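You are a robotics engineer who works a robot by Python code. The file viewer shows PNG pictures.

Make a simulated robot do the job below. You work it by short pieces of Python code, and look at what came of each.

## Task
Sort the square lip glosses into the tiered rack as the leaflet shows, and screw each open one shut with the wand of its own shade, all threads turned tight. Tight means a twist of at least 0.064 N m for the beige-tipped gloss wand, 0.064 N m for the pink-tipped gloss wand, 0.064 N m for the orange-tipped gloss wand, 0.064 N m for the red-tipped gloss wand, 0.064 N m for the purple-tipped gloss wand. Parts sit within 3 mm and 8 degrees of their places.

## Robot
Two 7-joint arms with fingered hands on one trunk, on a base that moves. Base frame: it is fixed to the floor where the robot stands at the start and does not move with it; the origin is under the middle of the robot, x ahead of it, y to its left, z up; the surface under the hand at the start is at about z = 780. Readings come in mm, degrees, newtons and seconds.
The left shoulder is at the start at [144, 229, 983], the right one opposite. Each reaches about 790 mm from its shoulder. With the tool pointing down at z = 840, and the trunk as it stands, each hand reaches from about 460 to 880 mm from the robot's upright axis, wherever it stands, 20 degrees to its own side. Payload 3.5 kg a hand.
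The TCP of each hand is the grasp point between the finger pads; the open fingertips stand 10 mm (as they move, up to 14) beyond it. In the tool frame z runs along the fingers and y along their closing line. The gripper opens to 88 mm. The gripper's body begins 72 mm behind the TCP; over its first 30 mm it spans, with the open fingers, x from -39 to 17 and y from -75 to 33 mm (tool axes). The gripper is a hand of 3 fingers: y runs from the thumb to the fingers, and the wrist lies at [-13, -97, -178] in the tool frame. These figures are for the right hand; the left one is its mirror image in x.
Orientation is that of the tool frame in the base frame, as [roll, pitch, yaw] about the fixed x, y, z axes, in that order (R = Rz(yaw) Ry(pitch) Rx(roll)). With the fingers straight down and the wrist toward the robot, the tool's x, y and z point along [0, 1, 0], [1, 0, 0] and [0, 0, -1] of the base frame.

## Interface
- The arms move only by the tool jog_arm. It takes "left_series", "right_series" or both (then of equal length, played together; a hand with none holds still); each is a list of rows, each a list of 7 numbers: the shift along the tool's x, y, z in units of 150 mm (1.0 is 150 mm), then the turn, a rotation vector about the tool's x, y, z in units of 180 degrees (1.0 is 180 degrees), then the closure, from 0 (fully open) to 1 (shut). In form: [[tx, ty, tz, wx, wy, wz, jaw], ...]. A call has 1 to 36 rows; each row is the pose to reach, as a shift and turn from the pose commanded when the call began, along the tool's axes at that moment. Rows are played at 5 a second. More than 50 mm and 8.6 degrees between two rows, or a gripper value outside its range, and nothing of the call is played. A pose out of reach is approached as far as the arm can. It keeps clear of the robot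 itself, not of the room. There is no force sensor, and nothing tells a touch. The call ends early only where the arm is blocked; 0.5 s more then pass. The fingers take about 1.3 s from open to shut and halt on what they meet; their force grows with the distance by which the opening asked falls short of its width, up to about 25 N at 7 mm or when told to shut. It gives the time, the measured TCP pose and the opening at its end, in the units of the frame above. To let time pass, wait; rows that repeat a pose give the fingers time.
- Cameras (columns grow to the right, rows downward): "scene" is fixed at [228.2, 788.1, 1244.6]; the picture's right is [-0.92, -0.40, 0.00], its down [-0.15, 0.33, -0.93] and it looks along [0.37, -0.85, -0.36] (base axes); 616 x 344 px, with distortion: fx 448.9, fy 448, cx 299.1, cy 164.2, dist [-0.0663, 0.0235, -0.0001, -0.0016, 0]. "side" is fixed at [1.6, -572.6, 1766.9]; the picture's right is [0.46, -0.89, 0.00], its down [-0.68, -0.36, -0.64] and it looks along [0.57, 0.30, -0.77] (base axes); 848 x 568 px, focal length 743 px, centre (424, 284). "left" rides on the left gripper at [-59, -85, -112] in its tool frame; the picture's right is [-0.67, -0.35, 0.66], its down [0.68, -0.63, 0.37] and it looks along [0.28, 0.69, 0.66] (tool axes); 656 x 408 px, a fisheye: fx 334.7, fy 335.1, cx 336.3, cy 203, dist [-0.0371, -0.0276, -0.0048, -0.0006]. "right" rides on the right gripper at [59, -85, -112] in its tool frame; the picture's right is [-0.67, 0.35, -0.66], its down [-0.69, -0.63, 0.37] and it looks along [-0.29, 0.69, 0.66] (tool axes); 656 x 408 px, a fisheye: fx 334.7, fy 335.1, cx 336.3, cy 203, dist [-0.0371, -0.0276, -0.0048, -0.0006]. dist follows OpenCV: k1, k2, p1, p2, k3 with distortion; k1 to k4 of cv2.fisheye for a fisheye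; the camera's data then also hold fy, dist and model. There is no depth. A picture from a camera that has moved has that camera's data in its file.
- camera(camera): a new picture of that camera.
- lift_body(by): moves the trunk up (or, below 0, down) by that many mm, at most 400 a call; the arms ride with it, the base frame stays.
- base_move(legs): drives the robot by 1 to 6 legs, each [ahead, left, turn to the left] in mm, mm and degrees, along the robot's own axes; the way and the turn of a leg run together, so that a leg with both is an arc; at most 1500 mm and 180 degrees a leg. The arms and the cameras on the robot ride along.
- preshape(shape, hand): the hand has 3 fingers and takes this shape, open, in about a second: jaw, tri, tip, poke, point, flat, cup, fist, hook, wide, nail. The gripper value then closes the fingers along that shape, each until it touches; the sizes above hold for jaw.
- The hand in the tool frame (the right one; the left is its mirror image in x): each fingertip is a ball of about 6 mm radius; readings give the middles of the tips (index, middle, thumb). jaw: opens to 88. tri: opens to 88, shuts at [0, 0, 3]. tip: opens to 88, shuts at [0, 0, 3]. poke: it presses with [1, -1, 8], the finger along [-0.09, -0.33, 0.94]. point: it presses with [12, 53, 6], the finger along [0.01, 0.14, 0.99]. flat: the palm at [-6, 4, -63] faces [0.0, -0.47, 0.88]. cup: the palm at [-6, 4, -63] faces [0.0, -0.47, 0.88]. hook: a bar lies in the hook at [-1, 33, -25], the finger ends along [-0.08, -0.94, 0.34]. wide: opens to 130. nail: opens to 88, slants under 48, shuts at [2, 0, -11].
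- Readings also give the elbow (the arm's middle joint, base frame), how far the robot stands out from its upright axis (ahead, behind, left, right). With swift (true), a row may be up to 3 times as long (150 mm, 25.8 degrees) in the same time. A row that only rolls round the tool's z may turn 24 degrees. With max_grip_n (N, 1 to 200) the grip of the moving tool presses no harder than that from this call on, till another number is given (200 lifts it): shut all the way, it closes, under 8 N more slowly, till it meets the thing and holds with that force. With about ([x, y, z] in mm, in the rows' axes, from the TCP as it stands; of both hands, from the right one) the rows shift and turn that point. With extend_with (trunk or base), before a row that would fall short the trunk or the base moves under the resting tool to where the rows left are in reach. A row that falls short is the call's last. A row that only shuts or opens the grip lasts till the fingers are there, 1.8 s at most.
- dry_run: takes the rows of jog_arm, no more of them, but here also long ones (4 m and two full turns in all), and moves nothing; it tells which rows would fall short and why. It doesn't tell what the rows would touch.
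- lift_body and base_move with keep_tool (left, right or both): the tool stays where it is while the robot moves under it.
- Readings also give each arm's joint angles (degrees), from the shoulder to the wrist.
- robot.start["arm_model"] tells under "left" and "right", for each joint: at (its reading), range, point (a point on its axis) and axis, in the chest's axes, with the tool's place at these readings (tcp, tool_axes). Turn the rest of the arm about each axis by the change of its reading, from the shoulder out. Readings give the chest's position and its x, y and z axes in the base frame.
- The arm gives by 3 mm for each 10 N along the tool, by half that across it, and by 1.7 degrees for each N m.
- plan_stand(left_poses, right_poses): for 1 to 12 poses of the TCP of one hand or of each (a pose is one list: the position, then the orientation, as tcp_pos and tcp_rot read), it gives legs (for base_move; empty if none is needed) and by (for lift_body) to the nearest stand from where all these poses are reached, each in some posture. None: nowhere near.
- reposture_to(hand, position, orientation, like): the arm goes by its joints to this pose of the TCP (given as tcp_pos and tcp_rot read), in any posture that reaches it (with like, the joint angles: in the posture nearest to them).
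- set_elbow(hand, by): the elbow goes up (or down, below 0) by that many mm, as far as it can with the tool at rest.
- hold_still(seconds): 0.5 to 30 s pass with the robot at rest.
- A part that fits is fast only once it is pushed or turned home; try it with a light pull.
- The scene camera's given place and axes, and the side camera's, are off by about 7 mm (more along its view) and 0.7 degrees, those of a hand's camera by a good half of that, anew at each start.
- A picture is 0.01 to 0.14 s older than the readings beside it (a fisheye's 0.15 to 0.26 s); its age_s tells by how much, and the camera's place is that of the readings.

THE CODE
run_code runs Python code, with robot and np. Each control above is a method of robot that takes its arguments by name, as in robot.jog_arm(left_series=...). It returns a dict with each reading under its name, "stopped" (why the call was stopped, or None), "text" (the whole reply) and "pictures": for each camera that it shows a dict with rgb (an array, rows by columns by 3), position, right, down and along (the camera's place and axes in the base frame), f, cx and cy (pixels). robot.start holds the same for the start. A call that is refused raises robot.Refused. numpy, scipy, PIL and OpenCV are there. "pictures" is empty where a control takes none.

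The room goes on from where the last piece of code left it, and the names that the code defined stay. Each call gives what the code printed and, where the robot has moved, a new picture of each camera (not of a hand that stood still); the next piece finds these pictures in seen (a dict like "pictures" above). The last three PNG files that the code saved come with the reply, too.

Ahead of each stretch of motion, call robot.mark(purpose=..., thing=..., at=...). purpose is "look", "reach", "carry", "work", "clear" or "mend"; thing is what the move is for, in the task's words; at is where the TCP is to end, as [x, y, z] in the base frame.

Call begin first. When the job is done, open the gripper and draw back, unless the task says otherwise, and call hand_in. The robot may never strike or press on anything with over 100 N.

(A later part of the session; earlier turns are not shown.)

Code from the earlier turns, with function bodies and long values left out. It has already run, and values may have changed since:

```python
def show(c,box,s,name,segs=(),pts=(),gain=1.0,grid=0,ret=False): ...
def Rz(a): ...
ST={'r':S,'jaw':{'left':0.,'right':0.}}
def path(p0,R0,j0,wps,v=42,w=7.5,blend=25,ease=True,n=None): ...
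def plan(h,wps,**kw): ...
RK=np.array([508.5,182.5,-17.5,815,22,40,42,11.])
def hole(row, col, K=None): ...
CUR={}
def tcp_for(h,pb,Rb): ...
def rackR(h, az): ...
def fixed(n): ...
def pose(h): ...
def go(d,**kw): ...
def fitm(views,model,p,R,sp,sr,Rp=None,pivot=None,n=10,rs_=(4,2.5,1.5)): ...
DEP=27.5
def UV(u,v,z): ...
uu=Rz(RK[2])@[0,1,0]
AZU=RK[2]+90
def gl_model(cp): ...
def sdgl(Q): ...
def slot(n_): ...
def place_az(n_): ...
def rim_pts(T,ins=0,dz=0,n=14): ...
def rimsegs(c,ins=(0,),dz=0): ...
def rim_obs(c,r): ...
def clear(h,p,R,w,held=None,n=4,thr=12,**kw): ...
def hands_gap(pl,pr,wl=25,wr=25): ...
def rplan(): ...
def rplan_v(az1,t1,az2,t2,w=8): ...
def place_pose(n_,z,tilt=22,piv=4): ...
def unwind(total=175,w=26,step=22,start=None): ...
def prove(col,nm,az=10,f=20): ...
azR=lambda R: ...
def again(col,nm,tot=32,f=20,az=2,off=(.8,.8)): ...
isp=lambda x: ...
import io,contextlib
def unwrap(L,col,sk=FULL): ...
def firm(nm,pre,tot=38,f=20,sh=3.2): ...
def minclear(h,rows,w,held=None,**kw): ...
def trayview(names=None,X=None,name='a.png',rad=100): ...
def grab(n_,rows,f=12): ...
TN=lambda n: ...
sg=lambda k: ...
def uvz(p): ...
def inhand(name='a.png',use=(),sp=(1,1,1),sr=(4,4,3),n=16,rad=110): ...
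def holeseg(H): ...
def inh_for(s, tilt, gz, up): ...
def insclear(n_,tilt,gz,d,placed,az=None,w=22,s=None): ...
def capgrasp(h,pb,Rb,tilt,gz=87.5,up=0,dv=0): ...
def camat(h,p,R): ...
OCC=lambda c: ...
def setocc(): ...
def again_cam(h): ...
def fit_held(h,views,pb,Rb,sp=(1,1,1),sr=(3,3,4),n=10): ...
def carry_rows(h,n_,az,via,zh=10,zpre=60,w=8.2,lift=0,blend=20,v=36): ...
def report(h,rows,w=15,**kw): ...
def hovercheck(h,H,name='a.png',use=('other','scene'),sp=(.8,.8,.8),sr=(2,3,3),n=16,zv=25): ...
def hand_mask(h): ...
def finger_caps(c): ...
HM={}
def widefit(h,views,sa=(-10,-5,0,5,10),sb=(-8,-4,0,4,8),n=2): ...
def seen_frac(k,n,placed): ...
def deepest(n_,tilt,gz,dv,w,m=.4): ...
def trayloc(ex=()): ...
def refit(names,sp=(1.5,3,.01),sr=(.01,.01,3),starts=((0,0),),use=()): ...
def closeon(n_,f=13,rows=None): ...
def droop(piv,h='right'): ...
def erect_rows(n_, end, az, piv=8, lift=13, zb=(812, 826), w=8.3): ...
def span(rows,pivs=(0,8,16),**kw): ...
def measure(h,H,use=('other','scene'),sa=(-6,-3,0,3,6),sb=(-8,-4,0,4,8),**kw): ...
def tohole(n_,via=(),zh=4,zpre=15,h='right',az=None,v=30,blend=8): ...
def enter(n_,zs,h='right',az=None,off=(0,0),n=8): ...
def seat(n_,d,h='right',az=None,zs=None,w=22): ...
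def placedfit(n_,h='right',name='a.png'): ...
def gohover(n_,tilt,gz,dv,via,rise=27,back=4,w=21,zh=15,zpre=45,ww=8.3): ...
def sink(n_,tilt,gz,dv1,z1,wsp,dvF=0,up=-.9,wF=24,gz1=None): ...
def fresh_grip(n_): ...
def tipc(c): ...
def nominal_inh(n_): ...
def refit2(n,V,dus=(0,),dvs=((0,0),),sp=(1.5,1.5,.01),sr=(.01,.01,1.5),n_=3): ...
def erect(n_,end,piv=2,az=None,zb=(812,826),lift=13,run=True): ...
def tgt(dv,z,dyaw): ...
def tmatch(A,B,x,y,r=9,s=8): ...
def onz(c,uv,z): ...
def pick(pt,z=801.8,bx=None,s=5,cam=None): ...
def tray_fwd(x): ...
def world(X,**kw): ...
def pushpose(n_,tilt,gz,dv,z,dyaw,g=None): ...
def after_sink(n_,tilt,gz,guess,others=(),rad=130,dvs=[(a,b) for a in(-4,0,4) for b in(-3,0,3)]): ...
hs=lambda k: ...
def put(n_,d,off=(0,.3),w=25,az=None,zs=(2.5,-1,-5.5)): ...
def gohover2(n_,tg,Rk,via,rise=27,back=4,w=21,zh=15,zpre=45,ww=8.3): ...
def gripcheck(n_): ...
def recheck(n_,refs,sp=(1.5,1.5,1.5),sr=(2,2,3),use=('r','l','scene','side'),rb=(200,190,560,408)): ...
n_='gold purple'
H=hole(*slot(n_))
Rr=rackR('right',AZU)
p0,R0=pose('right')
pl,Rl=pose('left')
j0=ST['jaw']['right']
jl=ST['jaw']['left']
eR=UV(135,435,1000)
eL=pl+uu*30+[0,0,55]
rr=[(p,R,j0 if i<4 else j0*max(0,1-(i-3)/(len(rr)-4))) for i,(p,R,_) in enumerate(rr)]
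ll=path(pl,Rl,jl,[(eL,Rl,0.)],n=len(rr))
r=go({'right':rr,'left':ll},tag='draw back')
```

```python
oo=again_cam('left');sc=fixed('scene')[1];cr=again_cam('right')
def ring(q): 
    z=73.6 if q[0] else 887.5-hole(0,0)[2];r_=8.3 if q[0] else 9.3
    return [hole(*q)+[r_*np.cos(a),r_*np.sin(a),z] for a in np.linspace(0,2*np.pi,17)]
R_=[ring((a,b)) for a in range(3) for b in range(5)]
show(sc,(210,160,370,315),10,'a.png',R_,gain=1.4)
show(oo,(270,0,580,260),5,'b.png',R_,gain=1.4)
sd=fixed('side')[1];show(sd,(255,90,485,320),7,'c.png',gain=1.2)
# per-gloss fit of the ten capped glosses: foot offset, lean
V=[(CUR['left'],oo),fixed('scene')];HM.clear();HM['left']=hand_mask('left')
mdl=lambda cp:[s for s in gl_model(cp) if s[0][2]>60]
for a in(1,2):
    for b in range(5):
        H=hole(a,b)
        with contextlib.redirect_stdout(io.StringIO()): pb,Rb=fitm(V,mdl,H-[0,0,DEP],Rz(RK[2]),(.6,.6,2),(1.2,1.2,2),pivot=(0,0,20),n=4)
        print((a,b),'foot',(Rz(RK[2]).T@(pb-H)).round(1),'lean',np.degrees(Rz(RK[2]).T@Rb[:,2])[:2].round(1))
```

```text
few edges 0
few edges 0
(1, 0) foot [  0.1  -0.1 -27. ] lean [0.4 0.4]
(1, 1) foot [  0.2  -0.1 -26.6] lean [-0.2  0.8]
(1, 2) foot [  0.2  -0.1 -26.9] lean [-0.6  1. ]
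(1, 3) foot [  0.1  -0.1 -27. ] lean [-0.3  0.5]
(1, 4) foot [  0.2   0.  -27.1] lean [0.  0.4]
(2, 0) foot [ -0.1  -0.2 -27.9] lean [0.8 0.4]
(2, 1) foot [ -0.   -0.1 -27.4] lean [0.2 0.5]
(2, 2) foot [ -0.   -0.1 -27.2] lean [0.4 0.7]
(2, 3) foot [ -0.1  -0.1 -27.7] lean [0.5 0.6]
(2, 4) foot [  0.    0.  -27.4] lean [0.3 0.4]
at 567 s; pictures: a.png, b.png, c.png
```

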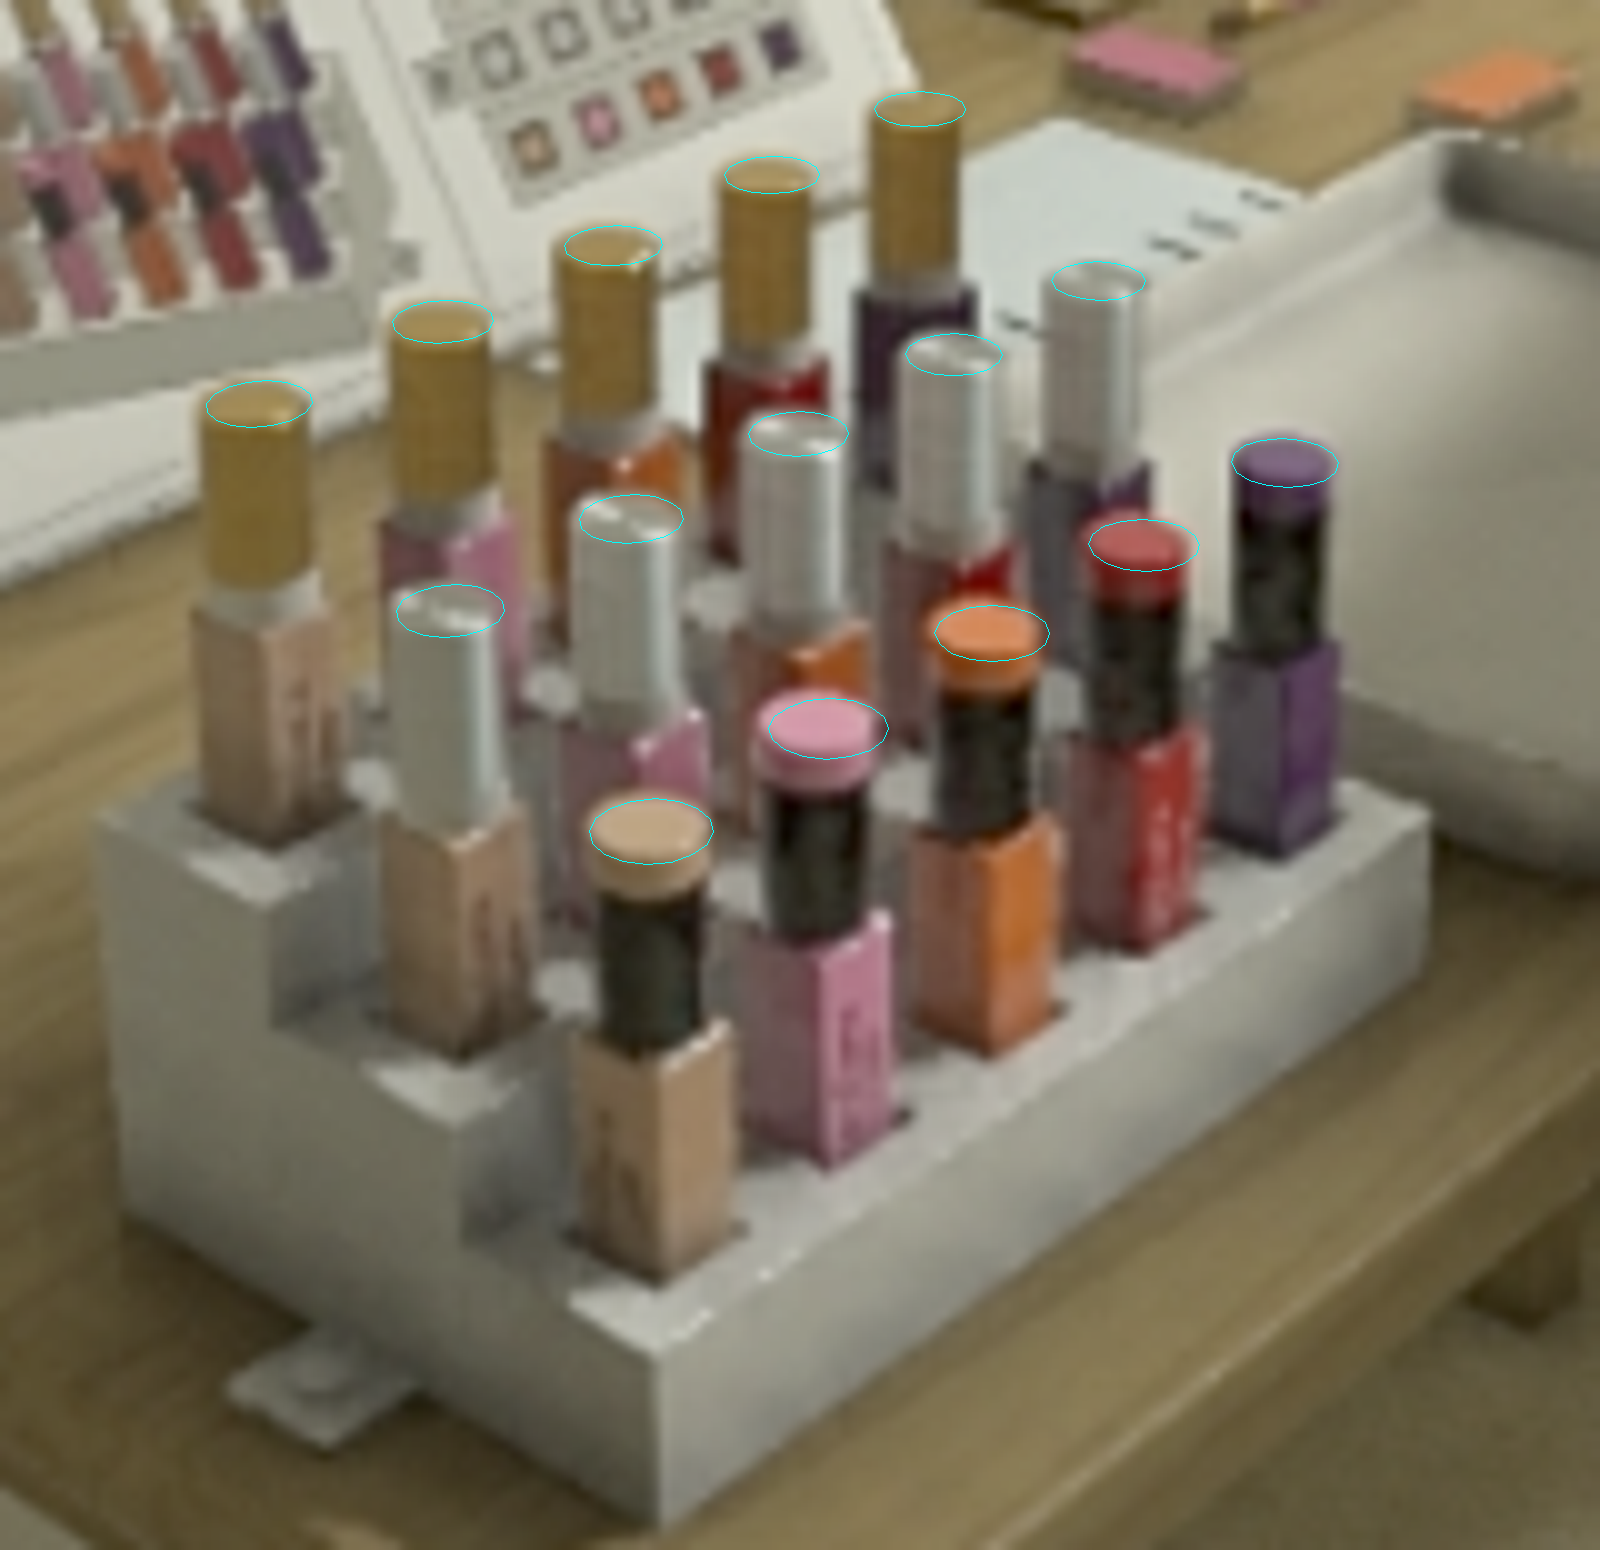

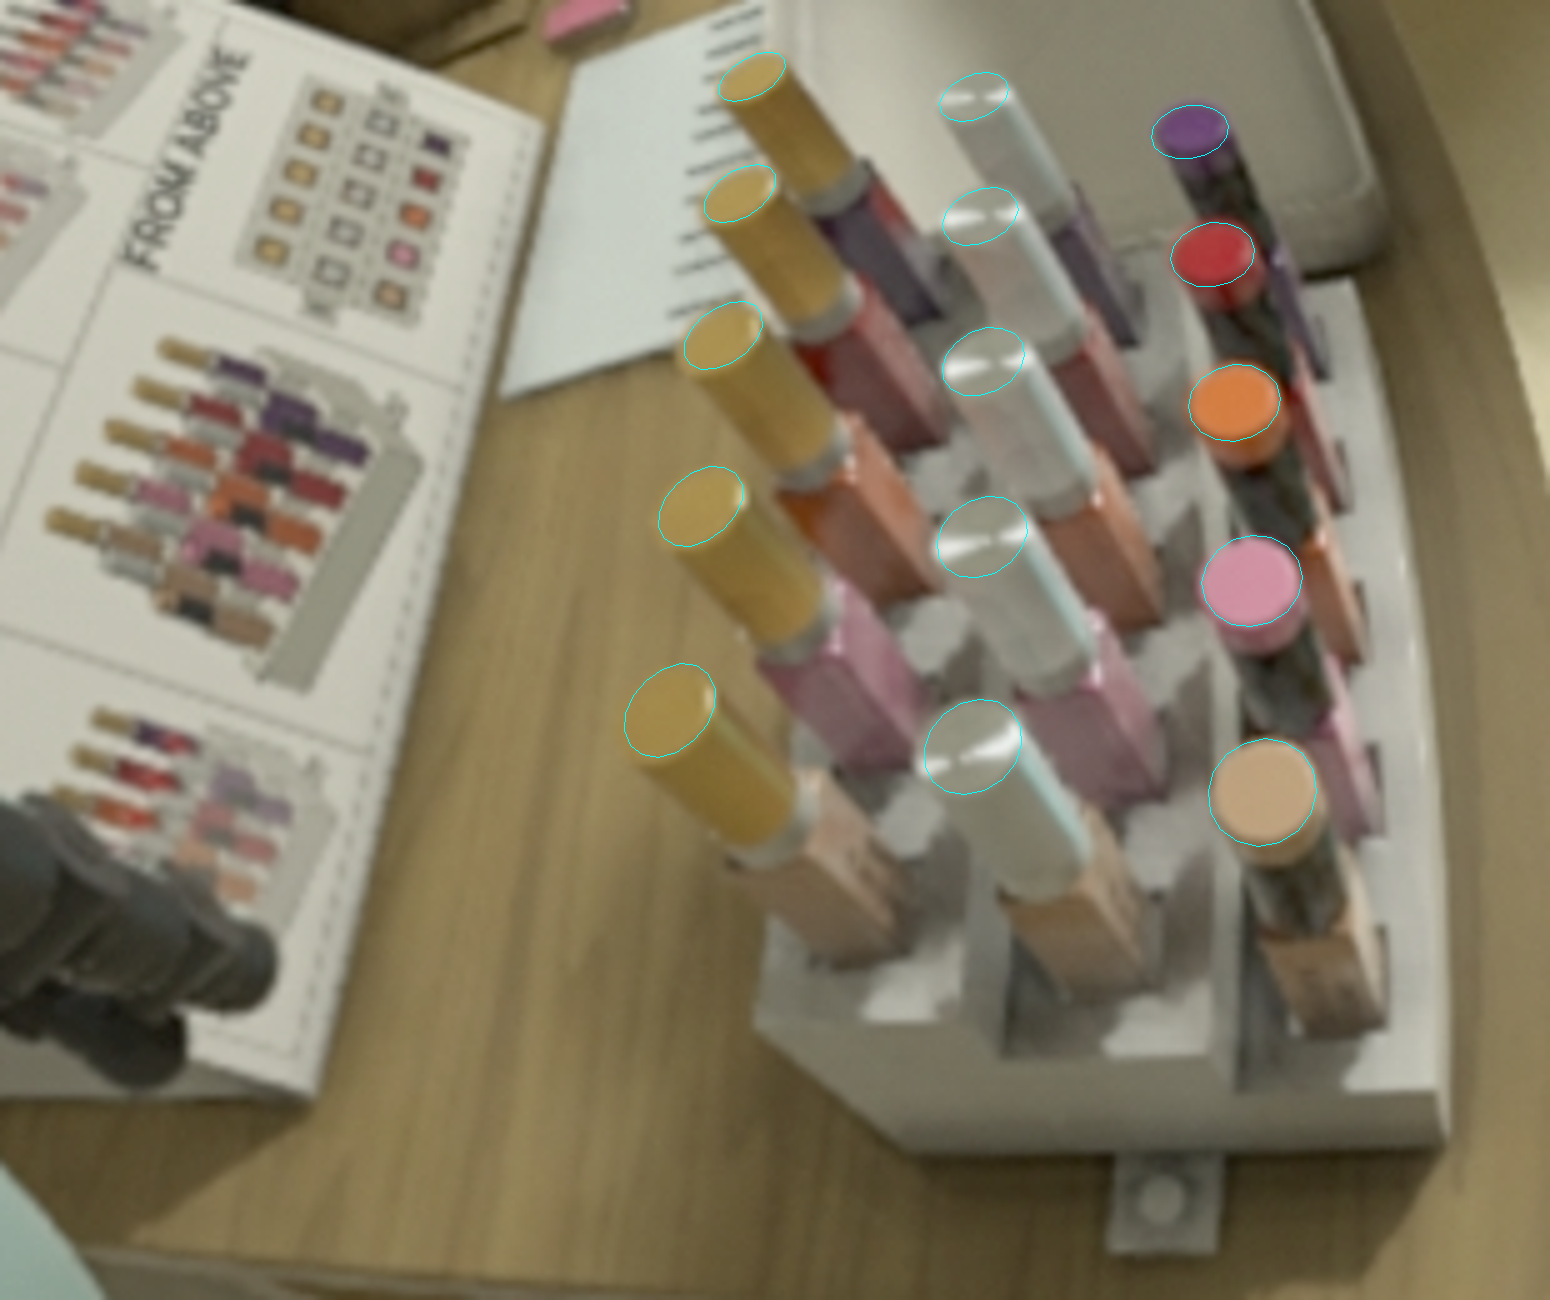

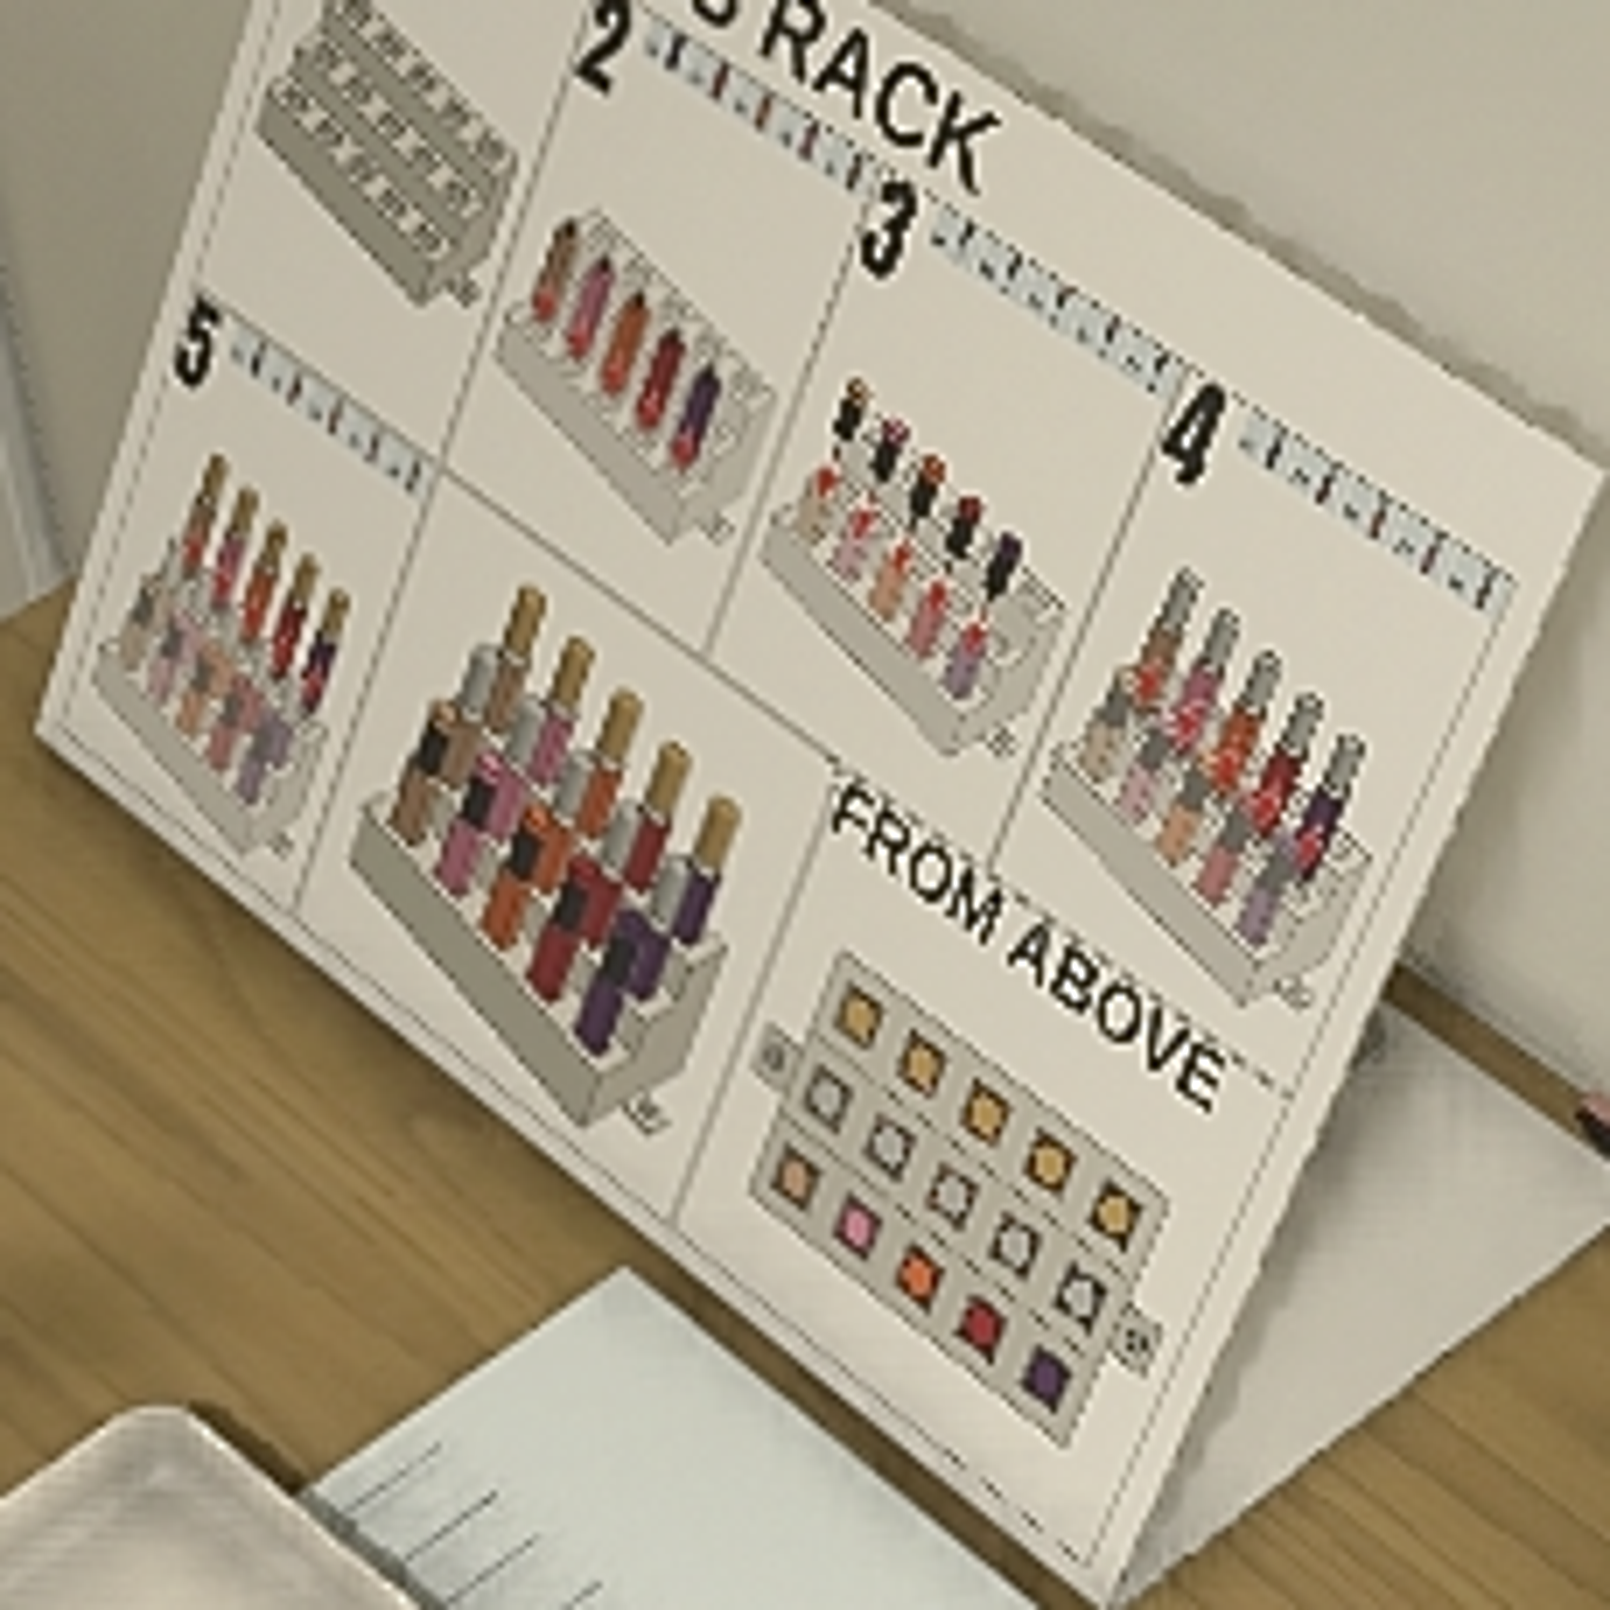

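Request:
hand_in()

```text
Handed in.
```

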